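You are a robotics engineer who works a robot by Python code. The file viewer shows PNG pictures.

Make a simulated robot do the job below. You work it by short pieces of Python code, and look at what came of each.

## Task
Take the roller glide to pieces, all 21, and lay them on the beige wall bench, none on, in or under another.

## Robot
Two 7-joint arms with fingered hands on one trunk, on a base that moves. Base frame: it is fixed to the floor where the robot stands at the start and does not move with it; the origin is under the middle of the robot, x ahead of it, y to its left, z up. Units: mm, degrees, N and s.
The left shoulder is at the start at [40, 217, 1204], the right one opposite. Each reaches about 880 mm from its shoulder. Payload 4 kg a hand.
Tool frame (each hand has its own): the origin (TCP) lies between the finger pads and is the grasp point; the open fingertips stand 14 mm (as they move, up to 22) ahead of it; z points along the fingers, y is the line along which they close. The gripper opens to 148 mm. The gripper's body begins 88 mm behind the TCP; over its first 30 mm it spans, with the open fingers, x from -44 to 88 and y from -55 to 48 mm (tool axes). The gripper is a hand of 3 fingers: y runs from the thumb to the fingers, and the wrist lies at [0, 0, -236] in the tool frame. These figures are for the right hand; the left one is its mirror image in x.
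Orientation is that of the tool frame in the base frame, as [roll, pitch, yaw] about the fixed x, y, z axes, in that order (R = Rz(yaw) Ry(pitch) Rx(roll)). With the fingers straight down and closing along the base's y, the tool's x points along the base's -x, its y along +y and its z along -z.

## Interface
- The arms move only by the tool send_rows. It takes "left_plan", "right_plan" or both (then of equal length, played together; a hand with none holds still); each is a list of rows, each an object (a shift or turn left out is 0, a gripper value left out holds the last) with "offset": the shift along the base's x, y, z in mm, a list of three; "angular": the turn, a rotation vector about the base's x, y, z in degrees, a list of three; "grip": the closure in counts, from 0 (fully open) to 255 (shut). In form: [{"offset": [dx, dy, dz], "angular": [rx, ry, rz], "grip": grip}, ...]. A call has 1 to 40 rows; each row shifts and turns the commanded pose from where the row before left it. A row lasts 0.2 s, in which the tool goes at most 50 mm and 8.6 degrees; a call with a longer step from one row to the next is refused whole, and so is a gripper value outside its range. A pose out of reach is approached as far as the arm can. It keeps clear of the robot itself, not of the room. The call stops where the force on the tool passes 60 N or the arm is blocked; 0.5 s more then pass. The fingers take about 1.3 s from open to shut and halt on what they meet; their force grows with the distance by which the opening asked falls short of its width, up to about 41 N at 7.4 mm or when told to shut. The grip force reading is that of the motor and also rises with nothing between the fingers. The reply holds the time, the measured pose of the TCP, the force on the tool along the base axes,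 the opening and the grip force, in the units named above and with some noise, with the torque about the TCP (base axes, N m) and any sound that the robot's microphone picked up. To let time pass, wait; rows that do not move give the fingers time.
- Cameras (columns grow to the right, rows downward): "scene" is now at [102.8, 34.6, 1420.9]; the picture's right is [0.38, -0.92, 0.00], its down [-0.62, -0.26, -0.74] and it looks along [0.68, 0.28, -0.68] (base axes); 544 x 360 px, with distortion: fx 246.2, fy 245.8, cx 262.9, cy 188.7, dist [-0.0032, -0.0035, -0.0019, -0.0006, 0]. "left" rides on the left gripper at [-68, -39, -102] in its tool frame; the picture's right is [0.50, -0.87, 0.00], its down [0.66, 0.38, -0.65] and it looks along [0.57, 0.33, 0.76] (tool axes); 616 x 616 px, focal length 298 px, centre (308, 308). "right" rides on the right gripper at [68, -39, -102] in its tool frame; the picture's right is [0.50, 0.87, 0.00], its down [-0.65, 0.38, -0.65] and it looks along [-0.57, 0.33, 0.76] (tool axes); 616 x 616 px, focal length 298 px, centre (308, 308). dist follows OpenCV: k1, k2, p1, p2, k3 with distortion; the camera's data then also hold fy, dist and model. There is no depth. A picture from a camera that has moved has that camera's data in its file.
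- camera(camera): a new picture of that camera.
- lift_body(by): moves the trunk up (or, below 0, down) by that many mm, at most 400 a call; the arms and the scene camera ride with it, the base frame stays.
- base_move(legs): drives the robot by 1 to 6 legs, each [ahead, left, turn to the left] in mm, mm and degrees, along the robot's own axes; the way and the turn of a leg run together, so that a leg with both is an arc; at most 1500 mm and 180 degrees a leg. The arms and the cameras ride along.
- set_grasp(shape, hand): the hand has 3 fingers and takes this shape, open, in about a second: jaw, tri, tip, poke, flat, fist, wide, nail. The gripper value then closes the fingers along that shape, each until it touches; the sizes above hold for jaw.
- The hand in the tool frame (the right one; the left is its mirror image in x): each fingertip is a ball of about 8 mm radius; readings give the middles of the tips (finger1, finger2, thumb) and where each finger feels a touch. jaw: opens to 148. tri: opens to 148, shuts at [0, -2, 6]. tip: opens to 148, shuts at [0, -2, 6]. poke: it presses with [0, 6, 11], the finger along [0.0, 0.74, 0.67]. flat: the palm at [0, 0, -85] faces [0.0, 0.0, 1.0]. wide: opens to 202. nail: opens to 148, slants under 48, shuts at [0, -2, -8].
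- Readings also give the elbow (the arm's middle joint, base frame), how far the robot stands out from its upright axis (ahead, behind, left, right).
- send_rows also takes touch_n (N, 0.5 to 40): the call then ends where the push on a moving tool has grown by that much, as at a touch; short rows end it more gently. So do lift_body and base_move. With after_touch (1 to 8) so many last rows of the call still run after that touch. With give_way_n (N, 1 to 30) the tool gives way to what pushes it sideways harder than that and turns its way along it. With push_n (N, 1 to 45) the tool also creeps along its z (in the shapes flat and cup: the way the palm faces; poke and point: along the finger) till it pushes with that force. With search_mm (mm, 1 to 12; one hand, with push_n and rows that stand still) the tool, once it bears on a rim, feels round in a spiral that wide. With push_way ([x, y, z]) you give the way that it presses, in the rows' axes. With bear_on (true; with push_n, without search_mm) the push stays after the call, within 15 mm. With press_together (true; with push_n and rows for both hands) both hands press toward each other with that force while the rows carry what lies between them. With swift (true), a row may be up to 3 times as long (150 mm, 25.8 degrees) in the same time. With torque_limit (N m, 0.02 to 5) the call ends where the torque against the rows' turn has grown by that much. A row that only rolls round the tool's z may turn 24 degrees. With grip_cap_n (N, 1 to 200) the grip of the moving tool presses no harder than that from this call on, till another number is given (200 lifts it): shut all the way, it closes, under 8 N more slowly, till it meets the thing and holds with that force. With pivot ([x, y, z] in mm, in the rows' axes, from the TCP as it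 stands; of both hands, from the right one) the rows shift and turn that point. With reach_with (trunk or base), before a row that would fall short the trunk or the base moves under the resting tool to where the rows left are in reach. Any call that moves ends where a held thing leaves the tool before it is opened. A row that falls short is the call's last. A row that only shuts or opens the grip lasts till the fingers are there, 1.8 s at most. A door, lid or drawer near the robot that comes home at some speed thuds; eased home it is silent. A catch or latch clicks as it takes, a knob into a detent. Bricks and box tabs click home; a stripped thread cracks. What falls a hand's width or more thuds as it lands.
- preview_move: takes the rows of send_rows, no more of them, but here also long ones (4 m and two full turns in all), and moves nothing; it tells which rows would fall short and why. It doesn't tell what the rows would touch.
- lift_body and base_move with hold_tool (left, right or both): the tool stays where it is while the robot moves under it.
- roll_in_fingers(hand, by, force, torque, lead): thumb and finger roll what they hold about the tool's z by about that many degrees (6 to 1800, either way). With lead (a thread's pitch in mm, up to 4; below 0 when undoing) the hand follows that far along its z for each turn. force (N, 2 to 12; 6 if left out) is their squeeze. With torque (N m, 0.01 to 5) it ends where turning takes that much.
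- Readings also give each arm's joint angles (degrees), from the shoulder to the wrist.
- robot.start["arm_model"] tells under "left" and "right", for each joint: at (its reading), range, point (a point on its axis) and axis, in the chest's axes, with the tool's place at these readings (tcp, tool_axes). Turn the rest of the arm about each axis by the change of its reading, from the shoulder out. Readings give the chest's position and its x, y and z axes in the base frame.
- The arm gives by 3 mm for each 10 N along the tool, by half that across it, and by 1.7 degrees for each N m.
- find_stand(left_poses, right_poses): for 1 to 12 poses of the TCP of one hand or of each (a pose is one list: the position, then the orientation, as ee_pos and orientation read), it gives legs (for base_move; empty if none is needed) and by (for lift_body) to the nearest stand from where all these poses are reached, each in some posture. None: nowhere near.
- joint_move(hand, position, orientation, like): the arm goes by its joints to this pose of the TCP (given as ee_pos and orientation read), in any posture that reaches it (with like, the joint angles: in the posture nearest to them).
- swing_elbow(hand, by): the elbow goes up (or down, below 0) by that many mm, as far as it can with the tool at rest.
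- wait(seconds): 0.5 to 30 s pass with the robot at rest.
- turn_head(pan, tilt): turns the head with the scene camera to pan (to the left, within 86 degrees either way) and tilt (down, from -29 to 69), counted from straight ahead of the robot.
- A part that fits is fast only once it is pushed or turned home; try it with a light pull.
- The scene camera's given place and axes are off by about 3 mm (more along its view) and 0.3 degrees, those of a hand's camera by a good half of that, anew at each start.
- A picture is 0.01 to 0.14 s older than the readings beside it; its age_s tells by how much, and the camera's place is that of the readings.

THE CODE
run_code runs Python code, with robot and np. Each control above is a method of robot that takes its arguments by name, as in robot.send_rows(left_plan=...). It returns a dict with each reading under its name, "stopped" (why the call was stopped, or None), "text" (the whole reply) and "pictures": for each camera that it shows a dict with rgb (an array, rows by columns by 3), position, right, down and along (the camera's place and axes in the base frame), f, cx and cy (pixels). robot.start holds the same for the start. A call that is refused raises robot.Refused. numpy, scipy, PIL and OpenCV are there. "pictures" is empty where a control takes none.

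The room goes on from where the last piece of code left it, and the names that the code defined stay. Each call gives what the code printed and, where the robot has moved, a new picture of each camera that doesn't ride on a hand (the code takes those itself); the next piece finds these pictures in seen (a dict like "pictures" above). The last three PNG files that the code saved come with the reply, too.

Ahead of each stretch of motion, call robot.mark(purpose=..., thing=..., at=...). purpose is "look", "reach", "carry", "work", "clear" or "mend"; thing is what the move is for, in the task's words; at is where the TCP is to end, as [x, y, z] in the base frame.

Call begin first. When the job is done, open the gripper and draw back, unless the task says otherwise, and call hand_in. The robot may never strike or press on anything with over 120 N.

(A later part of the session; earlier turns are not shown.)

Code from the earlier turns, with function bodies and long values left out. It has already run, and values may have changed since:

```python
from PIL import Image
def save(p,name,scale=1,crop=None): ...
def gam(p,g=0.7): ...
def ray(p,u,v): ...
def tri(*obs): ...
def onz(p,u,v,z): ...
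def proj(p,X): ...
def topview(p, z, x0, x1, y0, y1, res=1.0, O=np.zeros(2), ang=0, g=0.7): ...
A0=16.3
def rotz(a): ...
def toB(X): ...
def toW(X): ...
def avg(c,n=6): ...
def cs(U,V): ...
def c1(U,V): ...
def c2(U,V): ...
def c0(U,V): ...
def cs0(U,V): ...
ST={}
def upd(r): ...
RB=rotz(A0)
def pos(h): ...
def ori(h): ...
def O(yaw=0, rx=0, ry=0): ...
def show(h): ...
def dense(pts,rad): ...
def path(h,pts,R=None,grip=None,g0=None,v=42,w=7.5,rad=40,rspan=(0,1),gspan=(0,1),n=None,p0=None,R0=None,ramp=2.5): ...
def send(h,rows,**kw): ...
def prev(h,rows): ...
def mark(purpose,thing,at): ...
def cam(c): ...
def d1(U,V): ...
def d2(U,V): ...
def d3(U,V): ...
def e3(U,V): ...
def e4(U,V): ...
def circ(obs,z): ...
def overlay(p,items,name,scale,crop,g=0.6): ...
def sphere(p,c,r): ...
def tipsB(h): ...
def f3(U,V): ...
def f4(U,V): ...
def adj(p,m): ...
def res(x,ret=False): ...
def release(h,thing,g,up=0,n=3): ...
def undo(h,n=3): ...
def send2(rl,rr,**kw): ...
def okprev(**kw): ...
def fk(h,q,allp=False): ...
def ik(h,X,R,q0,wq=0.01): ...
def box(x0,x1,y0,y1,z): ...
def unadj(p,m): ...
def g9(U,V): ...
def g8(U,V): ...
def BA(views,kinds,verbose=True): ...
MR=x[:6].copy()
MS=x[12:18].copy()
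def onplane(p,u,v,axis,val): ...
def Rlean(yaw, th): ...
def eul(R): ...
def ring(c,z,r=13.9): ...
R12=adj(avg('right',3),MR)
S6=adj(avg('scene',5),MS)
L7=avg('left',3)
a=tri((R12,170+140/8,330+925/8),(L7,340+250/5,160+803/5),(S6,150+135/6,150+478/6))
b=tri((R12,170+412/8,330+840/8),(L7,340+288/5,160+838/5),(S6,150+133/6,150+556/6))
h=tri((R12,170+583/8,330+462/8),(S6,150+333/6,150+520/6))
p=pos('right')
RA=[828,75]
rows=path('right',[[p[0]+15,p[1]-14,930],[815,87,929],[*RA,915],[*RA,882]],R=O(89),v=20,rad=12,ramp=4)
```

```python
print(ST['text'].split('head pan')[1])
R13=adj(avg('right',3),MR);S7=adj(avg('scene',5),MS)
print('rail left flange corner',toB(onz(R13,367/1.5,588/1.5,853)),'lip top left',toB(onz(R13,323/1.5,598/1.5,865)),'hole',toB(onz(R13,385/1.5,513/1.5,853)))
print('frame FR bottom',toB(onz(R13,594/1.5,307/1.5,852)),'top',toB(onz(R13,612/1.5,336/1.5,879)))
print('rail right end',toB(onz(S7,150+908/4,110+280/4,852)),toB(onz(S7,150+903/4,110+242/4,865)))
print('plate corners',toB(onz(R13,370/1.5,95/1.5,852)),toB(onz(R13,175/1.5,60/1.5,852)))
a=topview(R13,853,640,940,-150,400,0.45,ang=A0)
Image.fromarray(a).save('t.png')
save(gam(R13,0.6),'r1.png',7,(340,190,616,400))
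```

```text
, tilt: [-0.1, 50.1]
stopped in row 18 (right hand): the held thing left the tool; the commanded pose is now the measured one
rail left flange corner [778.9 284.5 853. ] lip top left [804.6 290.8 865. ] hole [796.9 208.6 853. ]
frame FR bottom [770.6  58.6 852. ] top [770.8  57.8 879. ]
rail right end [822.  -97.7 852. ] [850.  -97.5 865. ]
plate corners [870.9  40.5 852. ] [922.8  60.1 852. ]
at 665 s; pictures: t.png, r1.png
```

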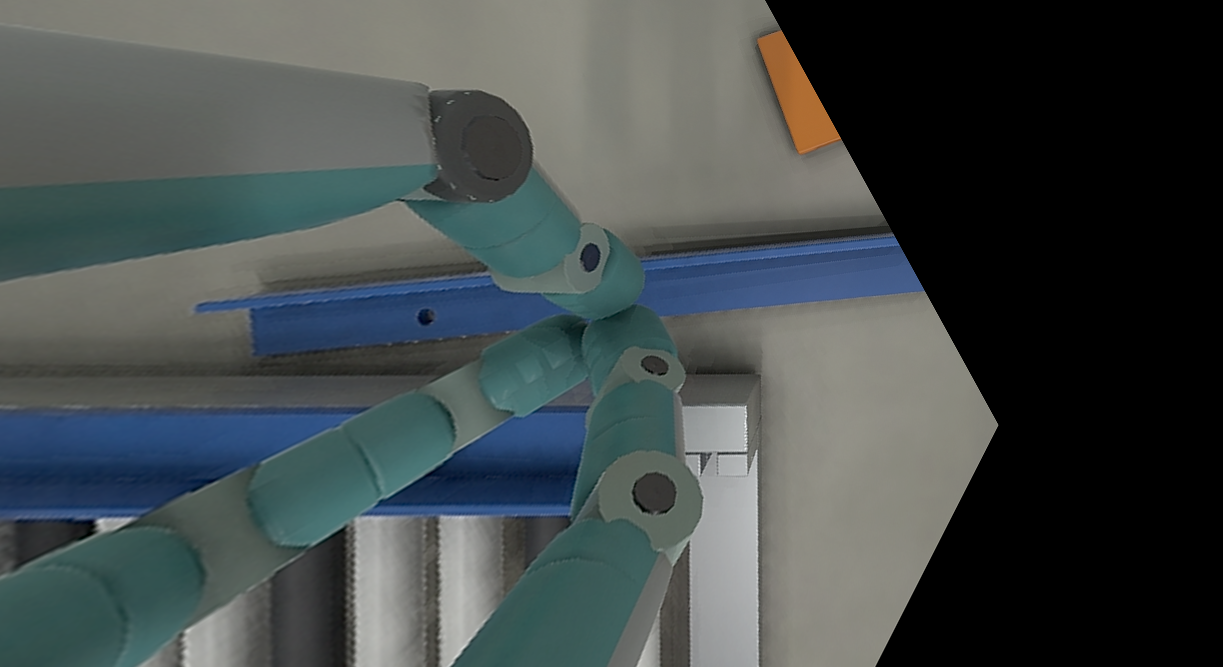

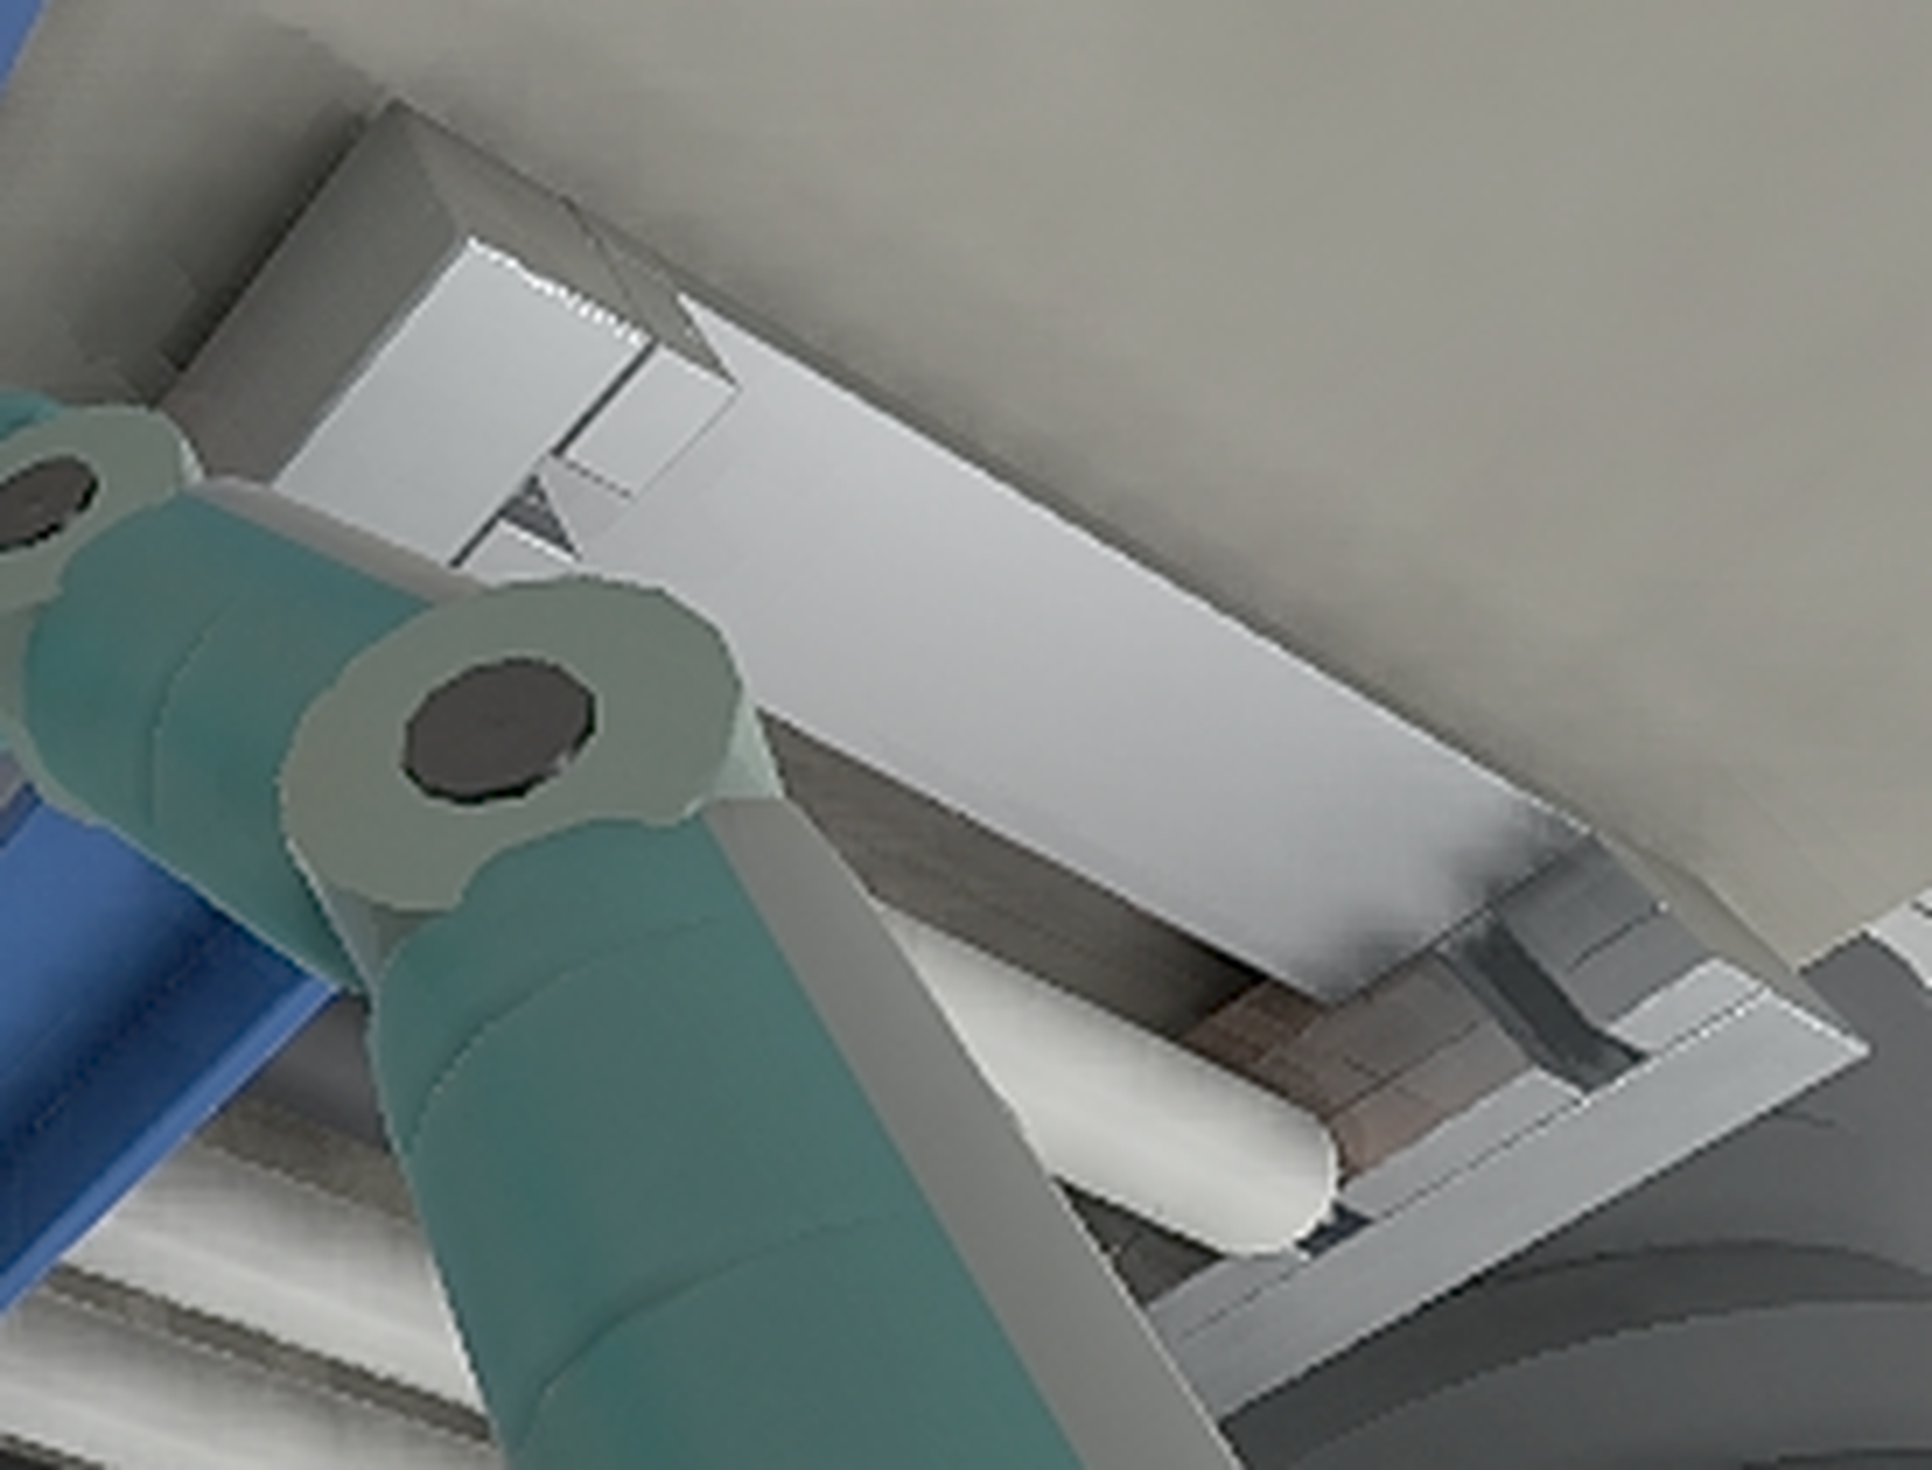

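```python
pt=dict(position=np.array([68.2,-39.4,-102.3]),right=np.array([0.5,0.866,0]),down=np.array([-0.655,0.378,-0.654]),along=np.array([-0.566,0.327,0.757]),f=297.8,cx=308,cy=308)
pt=adj(pt,MR)
def tp(u,v,x):
    o,d=ray(pt,u,v);return (o+d*(x-o[0])/d[0]).round(1)
for n,a,b in [('r=82',(162,372),(120,530)),('r=38',(396,476),(183,535)),('r=29',(440,494),(236,541)),('r=24',(465,506),(273,540)),('r=12',(525,530),(349,565))]:
    print(n,'distal joint',tp(a[0]/2,a[1]/2,10.5),'middle joint',tp(b[0]/2,b[1]/2,12))
```

```text
r=82 distal joint [ 10.5 -77.6 -18.3] middle joint [ 12.  -65.4 -49.5]
r=38 distal joint [ 10.5 -46.2 -17.6] middle joint [ 12. -61. -47.]
r=29 distal joint [ 10.5 -39.4 -17. ] middle joint [ 12.  -56.7 -45. ]
r=24 distal joint [ 10.5 -35.2 -17.2] middle joint [ 12.  -53.8 -42.6]
r=12 distal joint [ 10.5 -25.  -16.2] middle joint [ 12.  -45.5 -41.8]
at 665 s; pictures: none, as the robot has not moved
```

```python
def close(h,cap):
    send(h,[{'grip':255}],grip_cap_n=cap)
    for i in range(4):
        if ST[h+'_gripper_force']>0.55*cap: break
        send(h,[{'offset':[0,0,0]}]*2)
    show(h); return ST[h+'_gripper_force']>0.55*cap
def Rroll(h,phi=14):
    # fingers toward the remaining rollers, wrist leaned toward the thumb (free) side
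    return Rlean(0.5 if h=='right' else 180.5,-phi)
p=pos('right')
mark('clear','near rail',[700,20,985])
rows=path('right',[[p[0]-10,p[1]-5,985],[690,30,985]],R=Rroll('right'),rspan=(0.1,1),grip=195,g0=255,rad=40)
if okprev(right=rows): send('right',rows); show('right')
mark('reach','left end plate',[680.5,485.3,907])
send('left',path('left',[[680.5,485.3,907]],R=O(0.5),v=9,ramp=1.5),touch_n=4); show('left')
if ST['stopped'] is None:
    ok=close('left',14)
    save(gam(cam('left'),0.6),'l1.png',1.6)
```

```text
right pos [690.6  29.9 984.5] yaw,rx,ry [ 0.8 13.9 -0.1] F [ 0.8  0.4 -0.1] M [-0.01 -0.03 -0.01] gap 33.2 gf 0.0 stopped None t 669.0
   tips [[21.8, 11.8, 5.8], [-21.5, 11.4, 6.1], [0.2, -24.6, 6.2]] q [88.3, 52.9, -86.4, 108.0, -111.9, 96.9, 114.1] elbow [ 498.7 -240.1 1203. ]
left pos [677.9 485.7 905.3] yaw,rx,ry [ 0.7  0.2 -0.2] F [-0.5  0.5  0.4] M [-0.   -0.01  0.06] gap 42.5 gf 0.1 stopped None t 671.8
   tips [[-24.9, 14.0, 6.3], [25.0, 14.2, 6.4], [0.8, -28.3, 6.6]] q [94.7, 46.3, -109.4, 111.1, -118.9, 87.8, -50.1] elbow [ 534.   714.1 1220. ]
left pos [678.6 486.1 904.8] yaw,rx,ry [ 0.7  0.2 -0.2] F [-0.2  0.1  0.1] M [ 0.03 -0.01  0.01] gap 6.2 gf 14.2 stopped None t 673.8
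   tips [[-8.1, 5.5, 5.3], [4.4, 4.4, 5.5], [-0.9, -11.9, 5.4]] q [94.7, 46.5, -109.4, 111.0, -118.9, 87.7, -50.3] elbow [ 531.7  715.2 1223.2]
    ['left_touch: [[-5.1, 1.2, 5.2], [3.4, -0.2, 5.6], [0.0, -6.5, 6.5]]']
at 674 s; pictures: scene, l1.png
```

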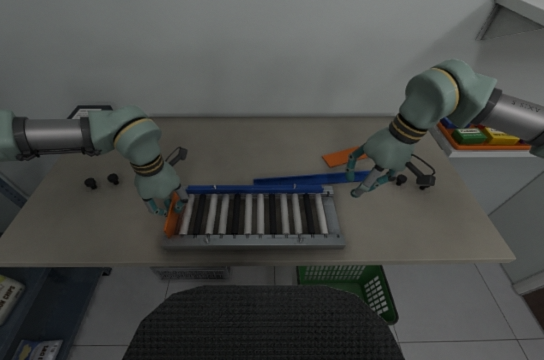

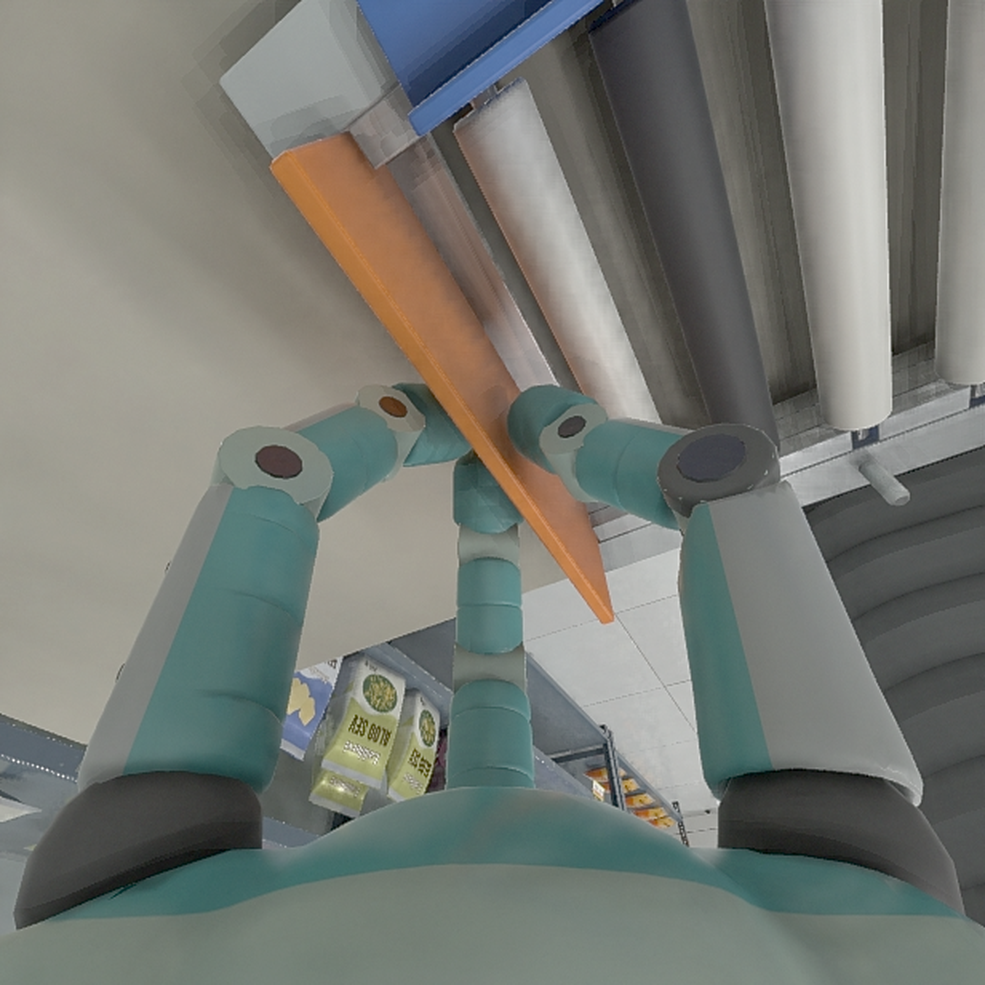

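```python
p=pos('left');X,Y=935,520;Rp=Rlean(72,50);back=rotz(72)@np.array([0,1,0.])
mark('carry','left end plate',[X,Y,875])
r1=path('left',[p+[0,0,26]],v=6,ramp=1.5)
def r2(p0): return path('left',[[p0[0],p0[1],985],[X,Y,965],[X,Y,886]],R=Rp,rspan=(0.08,0.9),rad=55,p0=p0)
r3=path('left',[np.array([X,Y,879])+back*45],p0=[X,Y,886],R0=Rp)
if okprev(left=r1+r2(p+[0,0,26])+r3):
    send('left',r1,touch_n=8); show('left')
    if ST['stopped'] is None:
        send('left',r2(pos('left'))); show('left')
        if ST['stopped'] is None:
            send('left',path('left',[[X,Y,872]],R=Rp,v=2.5,ramp=1),touch_n=1.5); show('left')
    save(gam(cam('left'),0.6),'l1.png',1.6)
```

```text
left pos [679.4 486.5 931.1] yaw,rx,ry [ 0.7  0.2 -0.2] F [-0.8  0.2 -0.4] M [-0.01  0.01  0.02] gap 5.4 gf 14.2 stopped None t 675.5
   tips [[-5.8, 4.8, 4.1], [4.8, 4.8, 5.6], [-0.3, -10.1, 5.7]] q [97.7, 46.7, -108.6, 111.5, -117.0, 90.4, -51.9] elbow [ 530.8  713.1 1239.1]
    ['left_touch: [-, [1.7, 1.8, 4.3], [-0.6, -6.1, 4.8]]']
left pos [935.6 520.3 885.6] yaw,rx,ry [ 78.2 -13.9 -49.1] F [ 0.2 -0.2 -0.4] M [-0.01  0.    0.01] gap 5.3 gf 13.8 stopped None t 679.1
   tips [[-5.8, 4.8, 4.1], [4.8, 4.8, 5.6], [-0.3, -10.1, 5.7]] q [65.3, 44.4, -78.9, 78.4, -138.4, 37.9, 19.6] elbow [ 517.6  703.  1095. ]
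    ['left_touch: [-, -, [0.3, -5.3, 4.7]]']
left pos [935.4 520.6 875.4] yaw,rx,ry [ 78.  -14.  -48.4] F [ 0.2  0.2 -0.1] M [ 0.03 -0.02  0.01] gap 5.4 gf 13.7 stopped stopped in row 7 (left hand): the force on the tool changed by as much as was asked; the commanded pose now lies on the row's line, as far along as the tool got t 681.0
   tips [[-5.8, 4.8, 4.1], [4.8, 4.8, 5.6], [-0.3, -10.1, 5.7]] q [64.3, 44.1, -78.8, 77.5, -138.0, 37.1, 19.2] elbow [ 519.3  703.9 1090.7]
    ['left_touch: [-, -, [-0.2, -5.8, 5.9]]', "stopped in row 7 (left hand): the force on the tool changed by as much as was asked; the commanded pose now lies on the row's line, as far along as the tool got"]
at 681 s; pictures: scene, l1.png
```

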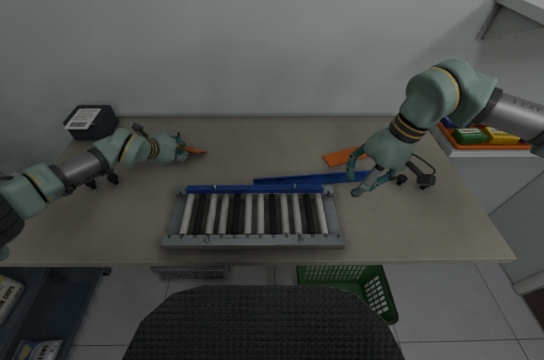

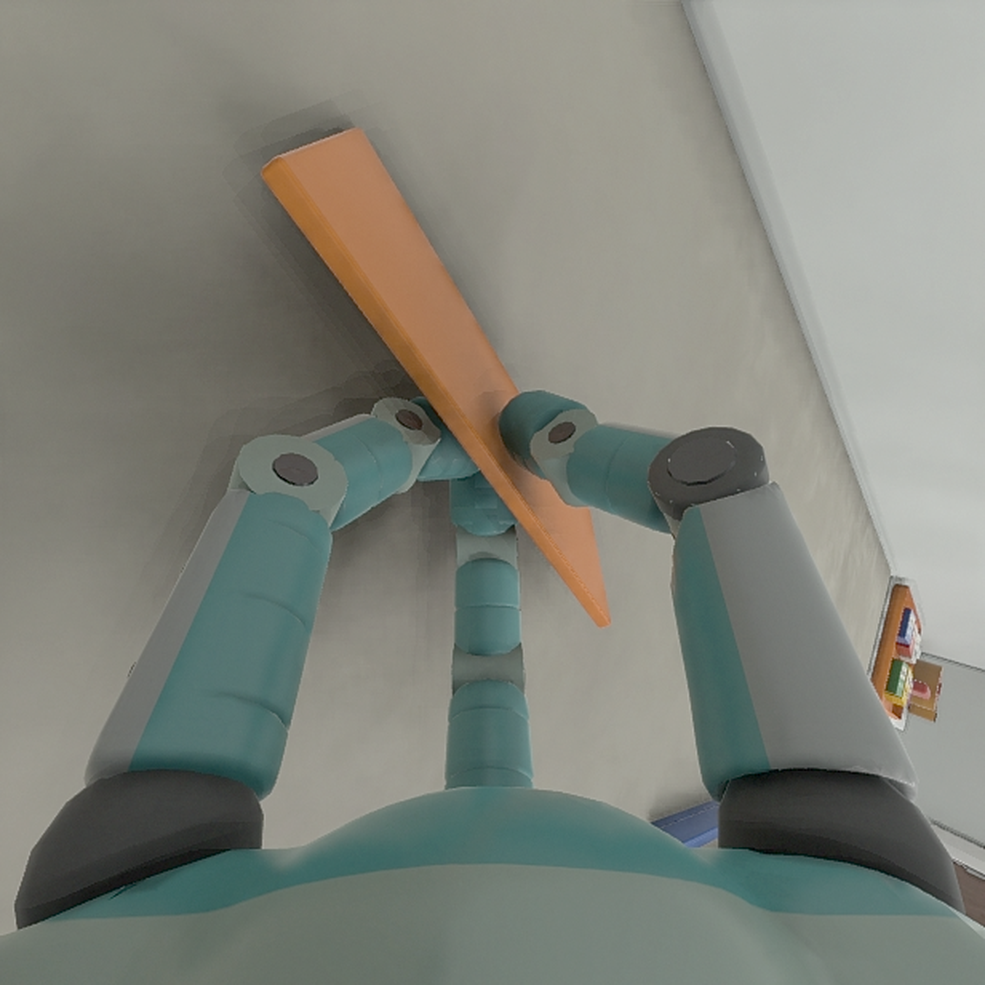

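```python
p=pos('left')
mark('clear','left end plate',p+back*45+[0,0,5])
rows=[{'offset':[0,0,0.5],'grip':238},{'offset':[0,0,0.5],'grip':224},{'offset':[0,0,1],'grip':210},{'offset':[0,0,1],'grip':196},{'offset':[0,0,0.5],'grip':183}]
rows+=path('left',[p+back*45+[0,0,4.5]],p0=p+[0,0,3.5],v=8,ramp=1.5)
send('left',rows); show('left')
save(gam(cam('left'),0.6),'l1.png',1.2)
RF=[745,276.5]
p=pos('left')
mark('reach','far rail',[*RF,898])
rows=path('left',[p+[-15,0,95],[*RF,985],[*RF,930]],R=O(90.5),rspan=(0.1,0.85),rad=50,grip=186)
if okprev(left=rows):
    send('left',rows); show('left')
    L8=avg('left',3)
    overlay(L8,[([[746.5-(y-276)*0.0085+d,y,895.5] for y in (200,350)],'yellow') for d in (-1.3,1.3)]+[([[746.5-(y-276)*0.0085+24.3,y,883.2] for y in (200,350)],'red')],'l2.png',4,(160,100,460,400))
    save(gam(L8,0.6),'l3.png',2)
```

```text
left pos [891.6 533.6 881.1] yaw,rx,ry [ 78.  -14.  -48.4] F [ 0.6 -0.4  0.8] M [0.03 0.01 0.02] gap 42.9 gf 0.1 stopped None t 684.6
   tips [[-24.6, 14.1, 6.2], [24.4, 13.8, 6.7], [-0.6, -29.0, 6.2]] q [60.9, 51.0, -76.5, 89.3, -145.2, 40.4, 24.9] elbow [ 482.4  735.5 1091. ]
left pos [744.1 277.6 930.4] yaw,rx,ry [90.3  0.5  0. ] F [0.  0.7 0. ] M [-0.   -0.04 -0.03] gap 39.9 gf 0.1 stopped None t 688.1
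   tips [[-24.4, 14.7, 5.6], [24.3, 14.5, 6.0], [-0.3, -27.7, 6.0]] q [85.7, 14.1, -90.5, 84.7, -128.6, 107.1, 37.0] elbow [ 618.1  531.2 1181.7]
at 688 s; pictures: scene, l1.png, l2.png, l3.png
```

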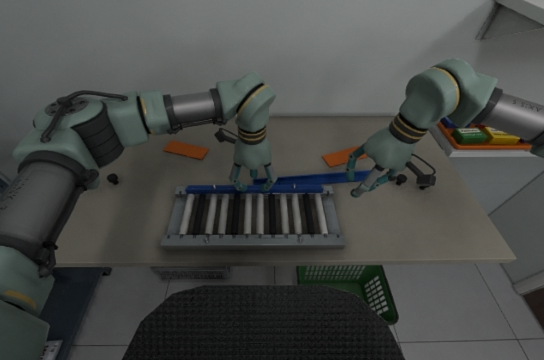

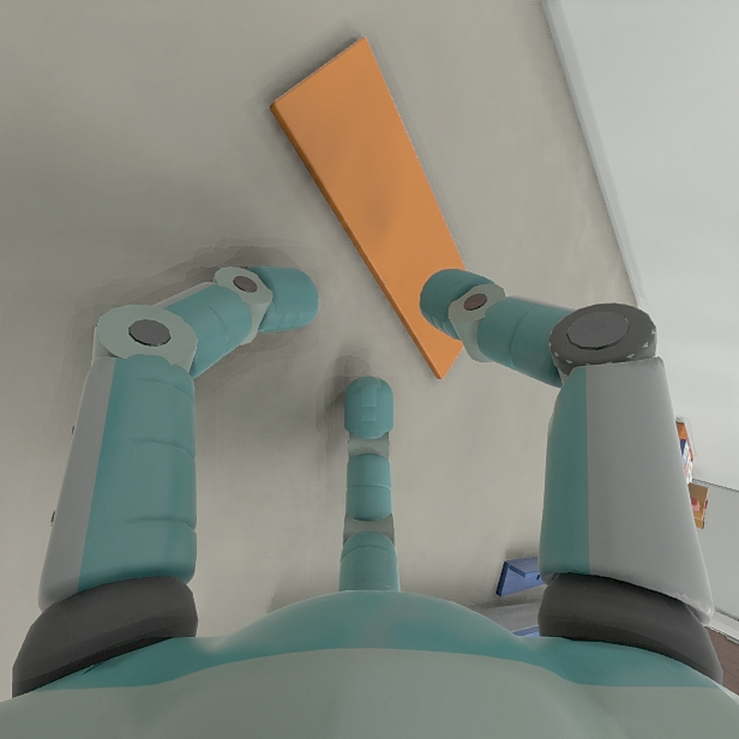

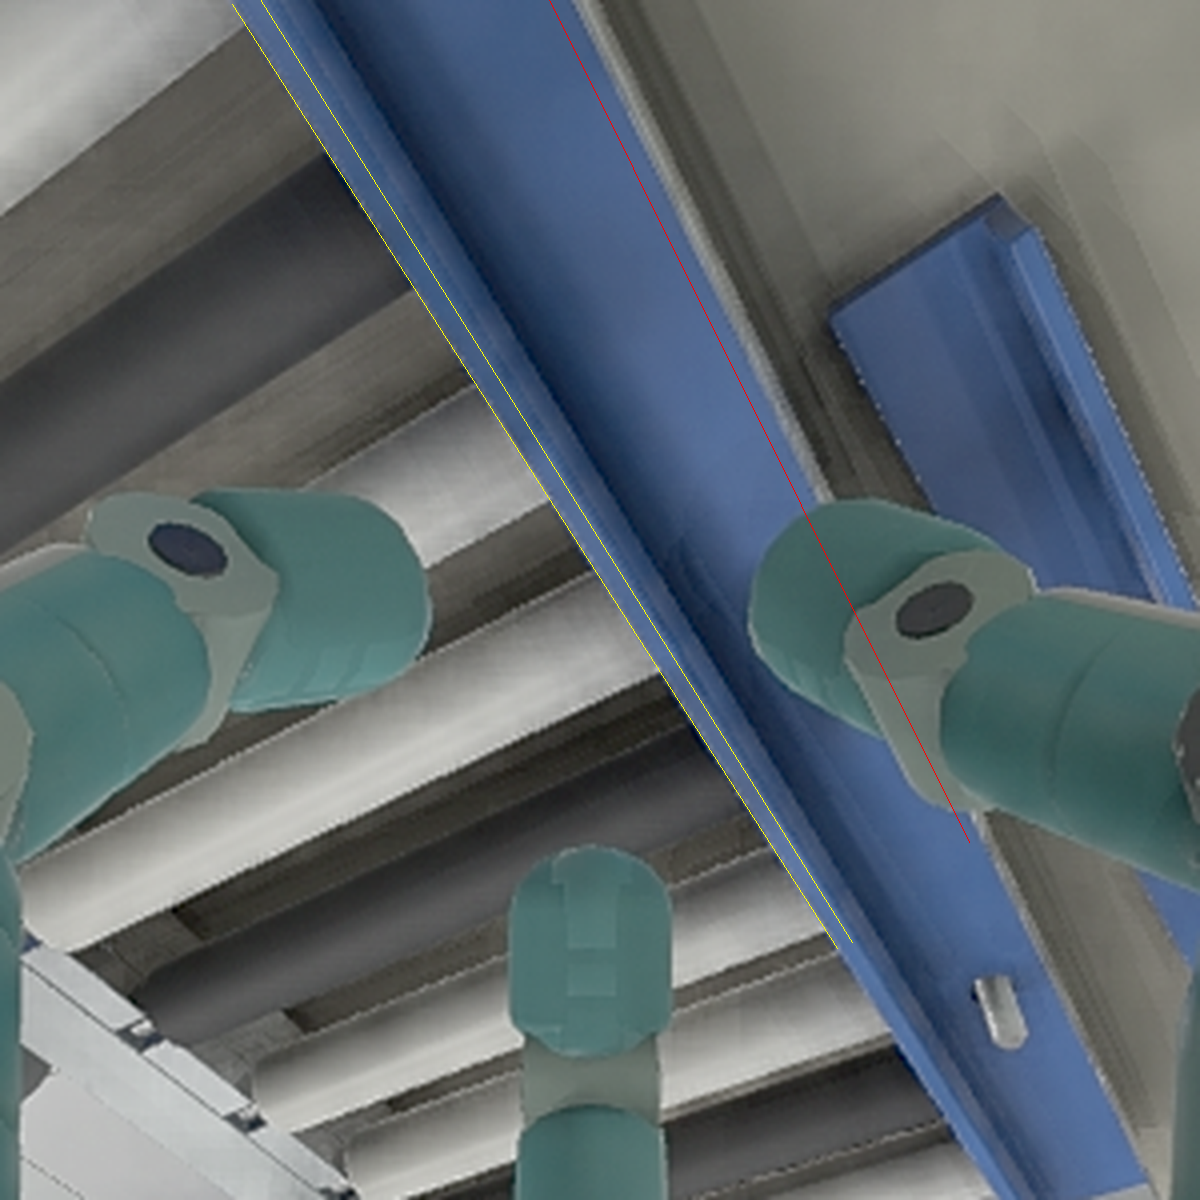

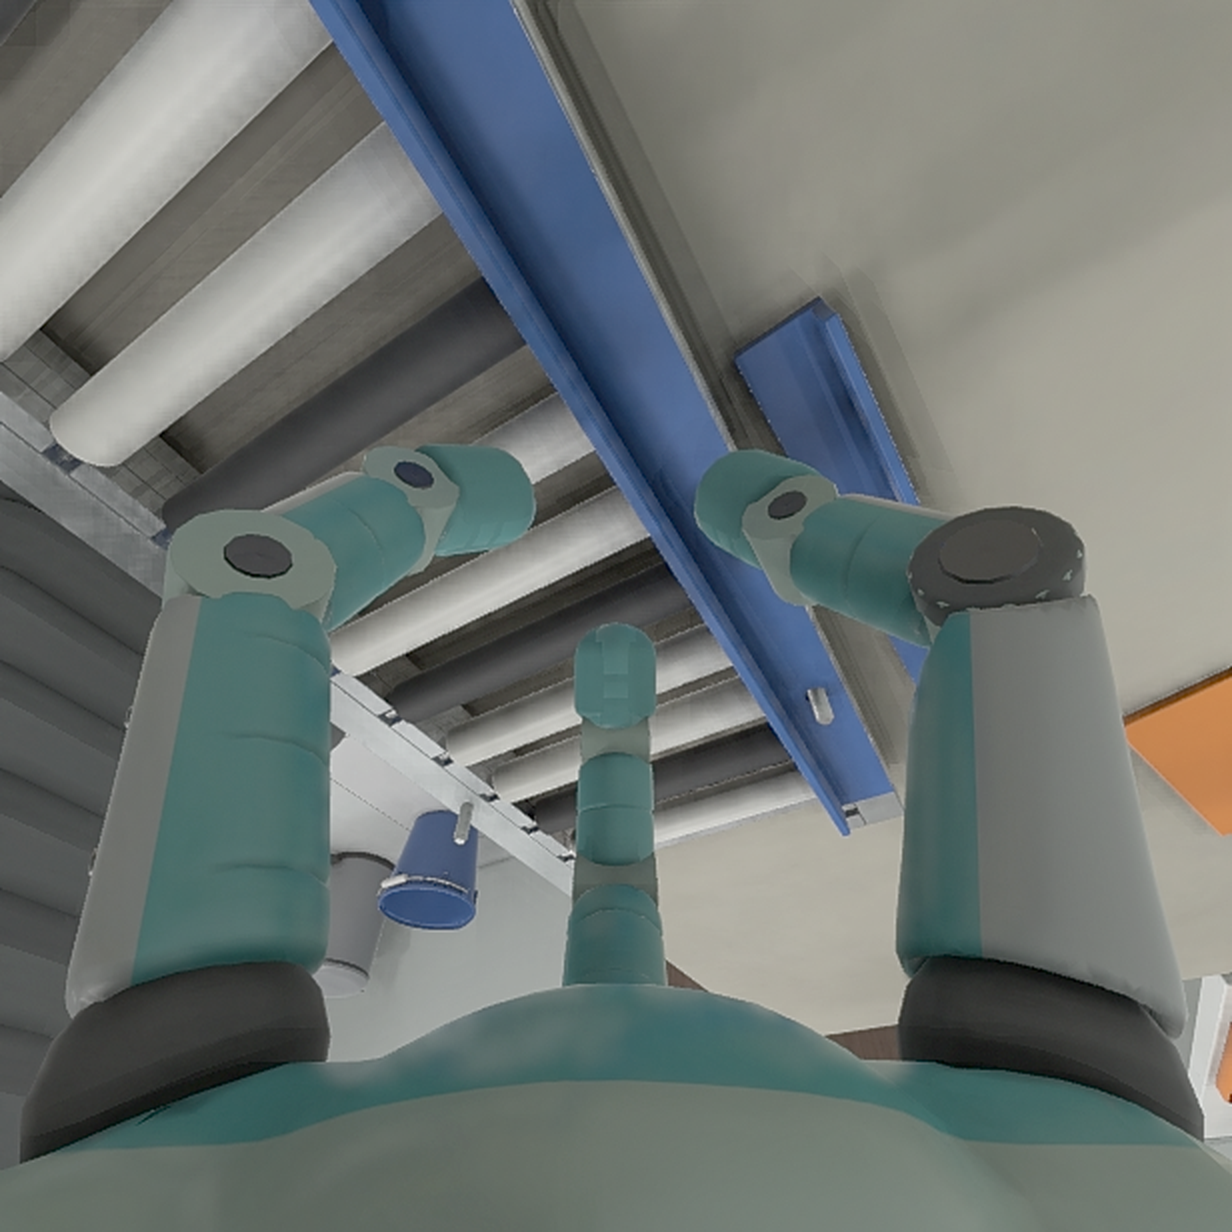

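```python
RF=[745.3,276.8]
send('left',path('left',[[*RF,905]],R=O(90.5),v=10,ramp=1,grip=198),touch_n=3)
if ST['stopped'] is None: send('left',path('left',[[*RF,892]],R=O(90.5),v=2,ramp=1),touch_n=2)
show('left')
if ST['stopped']:
    send('left',[{'offset':[0,0,0.4]}])
    ok=close('left',11)
save(gam(cam('left'),0.6),'l2.png',4,(160,130,460,400))
```

```text
left pos [746.8 277.8 899. ] yaw,rx,ry [90.9  0.1 -0.1] F [ 0.7 -0.6  0.5] M [-0.01 -0.04  0.  ] gap 32.5 gf 0.1 stopped stopped in row 7 (left hand): the force on the tool changed by as much as was asked; the commanded pose now lies on the row's line, as far along as the tool got t 691.5
   tips [[-20.6, 12.3, 5.4], [21.1, 12.1, 5.7], [-0.3, -24.7, 6.6]] q [82.3, 13.9, -91.2, 83.1, -130.0, 103.9, 38.0] elbow [ 619.3  528.  1160.8]
    ['left_touch: [-, -, [0.6, -26.4, 15.0]]', "stopped in row 7 (left hand): the force on the tool changed by as much as was asked; the commanded pose now lies on the row's line, as far along as the tool got"]
left pos [745.7 277.4 899. ] yaw,rx,ry [90.3  0.2  0. ] F [ 0.6  0.4 -0.5] M [-0.01 -0.02 -0.02] gap 4.0 gf 10.8 stopped None t 693.9
   tips [[-5.2, 5.1, 4.5], [6.5, 4.9, 4.5], [0.3, -9.8, 6.1]] q [82.4, 13.8, -91.3, 83.1, -129.9, 104.0, 37.6] elbow [ 613.9  525.1 1161.3]
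    ['left_touch: [[-2.7, 1.1, 5.2], [3.6, 1.7, 4.8], [-0.2, -5.2, 5.7]]']
at 694 s; pictures: scene, l2.png
```

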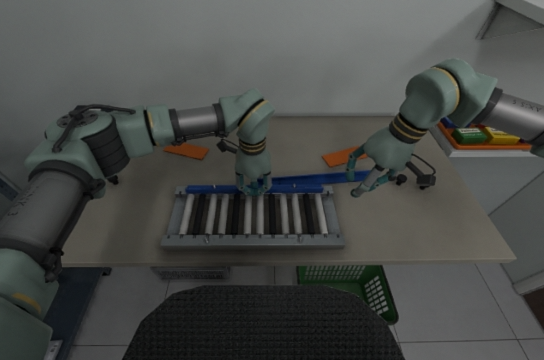

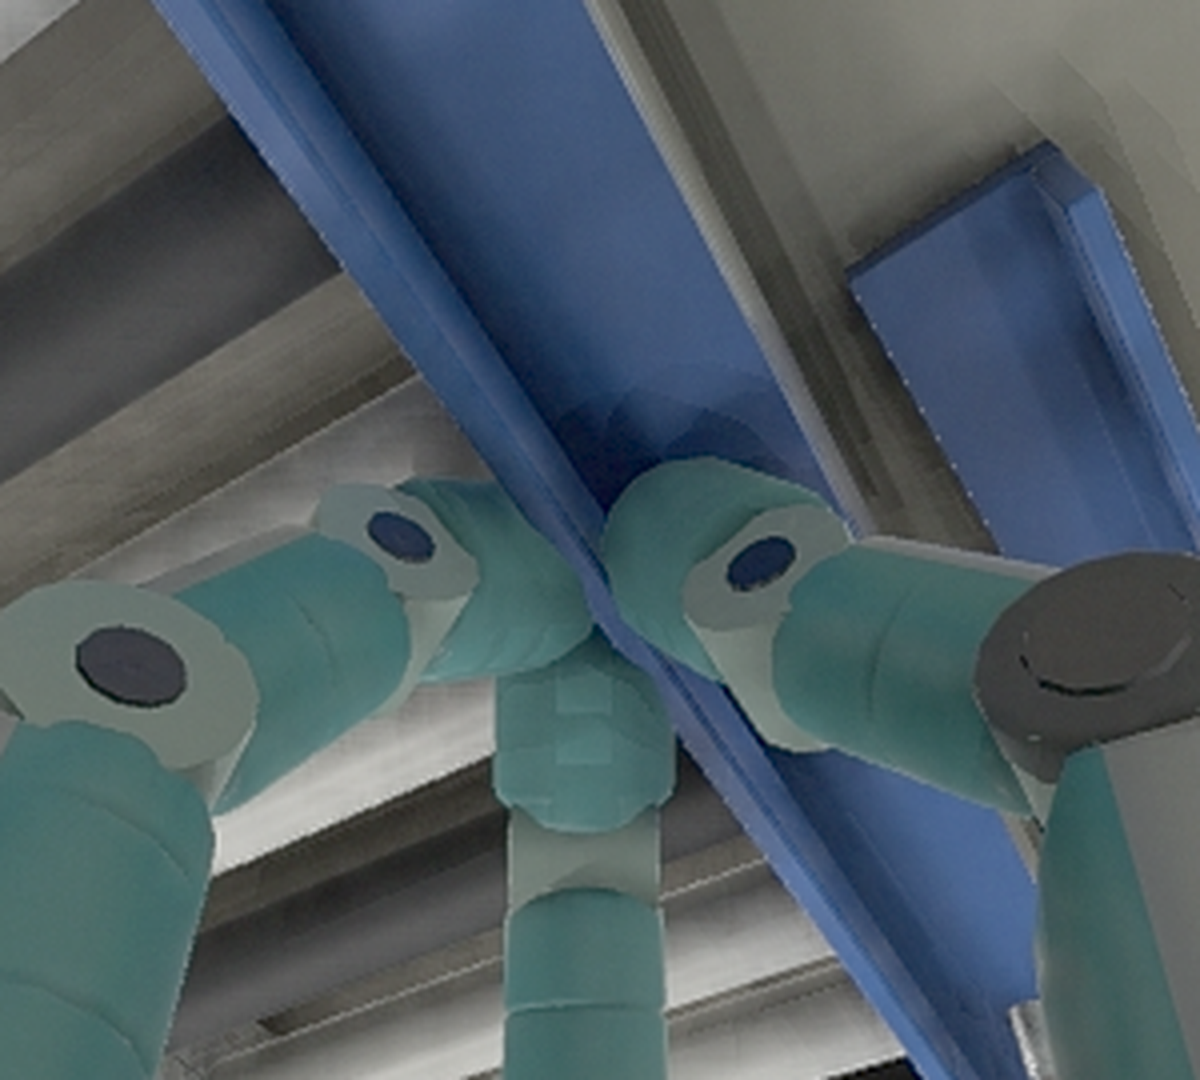

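```python
p=pos('left');RB2=[838,470]
mark('carry','far rail',[*RB2,869])
send('left',path('left',[p+[0,0,22]],v=4,ramp=1.5),touch_n=8); show('left')
save(gam(cam('left'),0.6),'l2.png',4,(160,130,460,400))
save(gam(avg('scene',3),0.6),'s.png',5,(140,120,400,260))
```

```text
left pos [746.8 278.4 920.3] yaw,rx,ry [90.4  0.1  0.1] F [ 0.4  2.5 -1.5] M [-0.04  0.    0.01] gap 3.9 gf 10.8 stopped None t 695.6
   tips [[-5.2, 4.1, 5.4], [5.4, 3.6, 4.9], [0.1, -10.5, 5.4]] q [84.6, 14.2, -90.9, 84.1, -128.6, 105.7, 37.2] elbow [ 617.8  531.  1174.3]
    ['left_touch: [-, -, [0.2, -5.7, 6.4]]']
at 696 s; pictures: scene, l2.png, s.png
```

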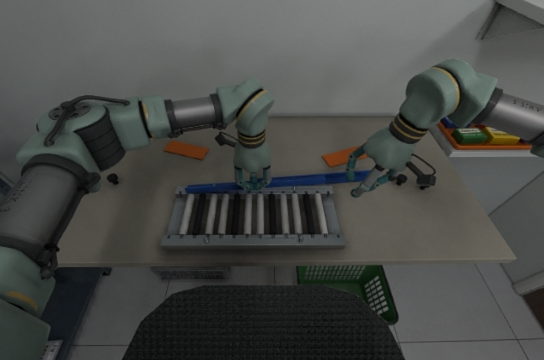

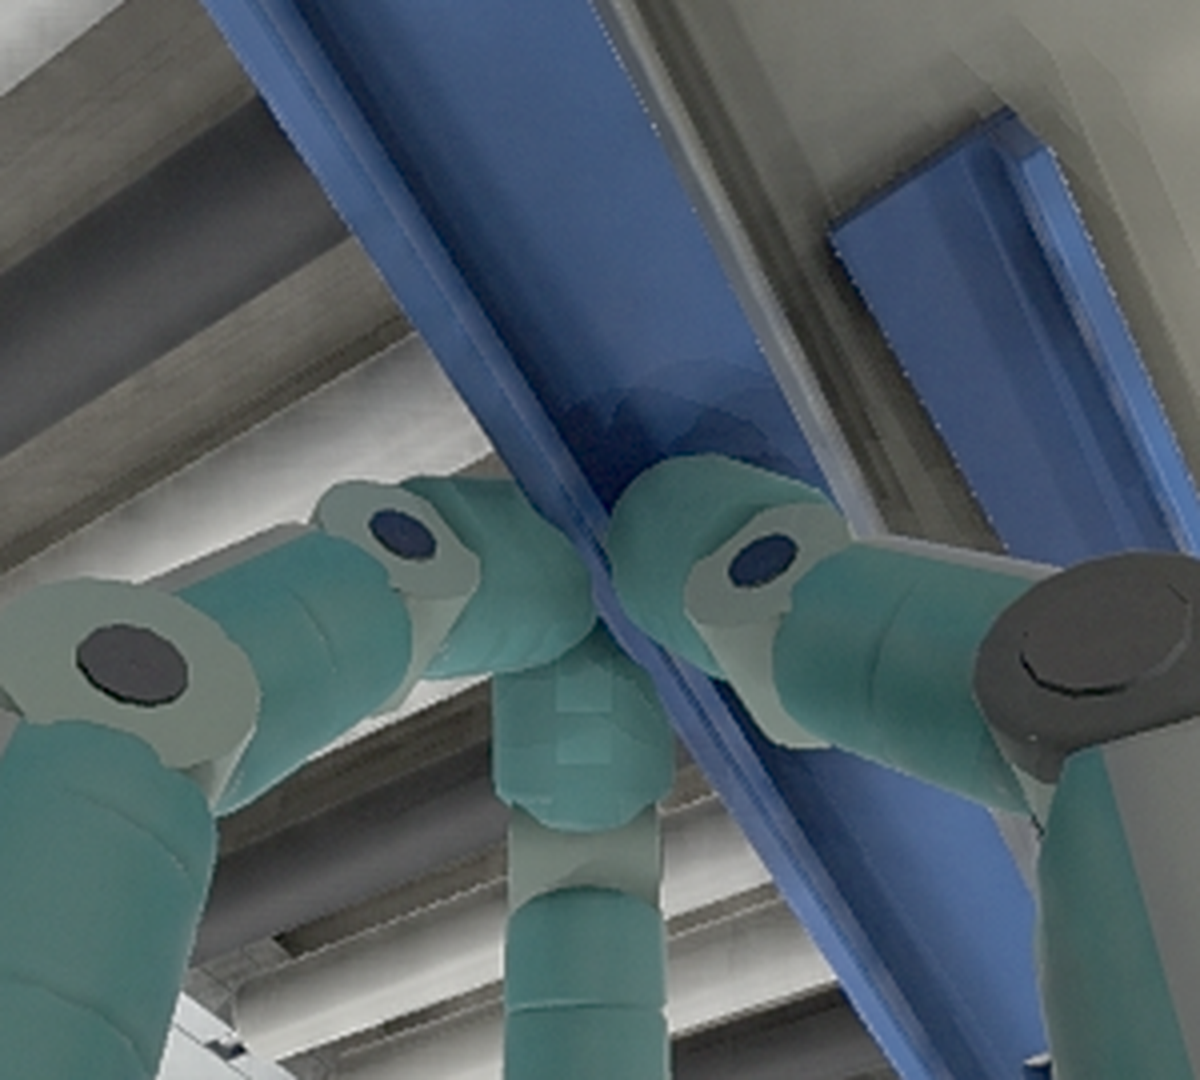

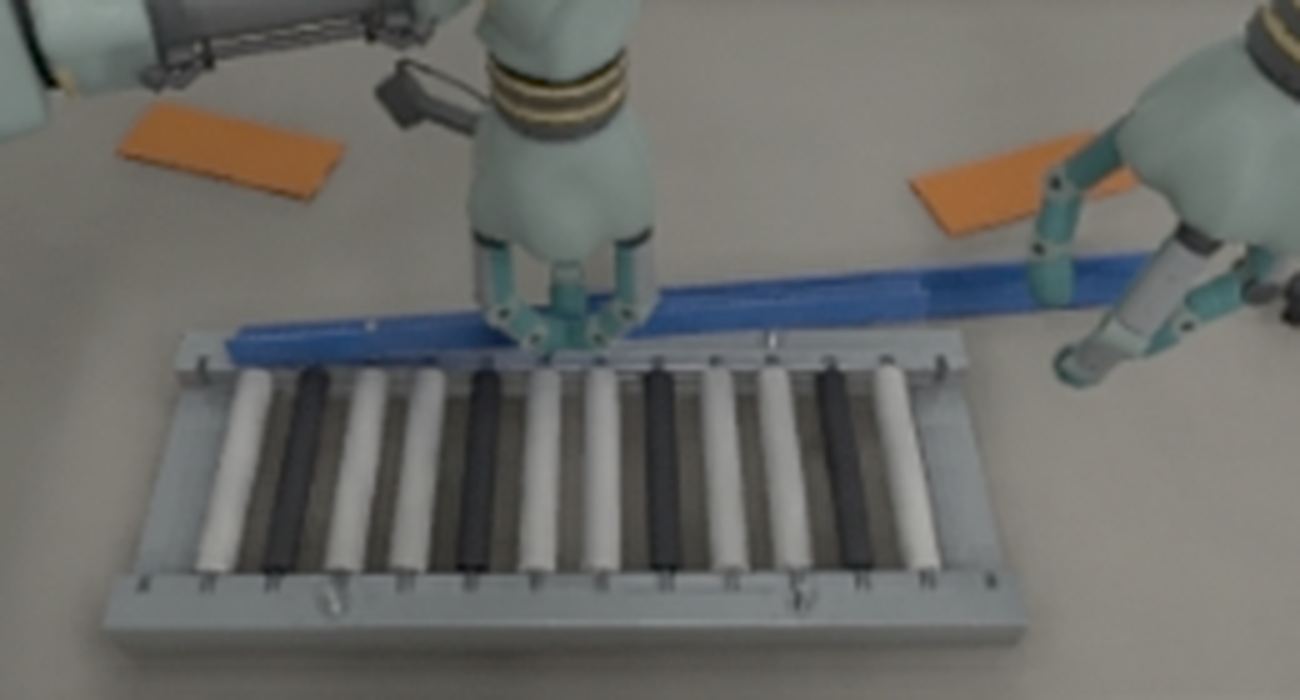

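```python
mark('mend','far rail',pos('left')+[0,0,5])
rows=[{'offset':[float(a) for a in RB@np.array([0,dy,0.6])],'angular':[float(a) for a in RB@np.array([0.9,0,0])]} for dy in [0.4,0,0,-0.1,-0.2,-0.2,-0.1]]
send('left',rows,touch_n=5); show('left')
save(gam(cam('left'),0.6),'l2.png',2)
S8=adj(avg('scene',4),MS)
save(gam(S8,0.6),'s.png',5,(140,120,400,260))
```

```text
left pos [745.9 276.7 926.2] yaw,rx,ry [90.4  6.2  0. ] F [ 0.3  0.5 -0.9] M [-0.01  0.01  0.01] gap 3.8 gf 11.0 stopped None t 697.5
   tips [[-5.2, 4.1, 5.4], [5.4, 3.6, 4.9], [0.1, -10.5, 5.4]] q [87.6, 10.0, -94.9, 80.7, -129.1, 109.7, 36.1] elbow [ 622.1  501.  1191.6]
    ['left_touch: [-, -, [0.2, -6.3, 6.3]]']
at 697 s; pictures: scene, l2.png, s.png
```

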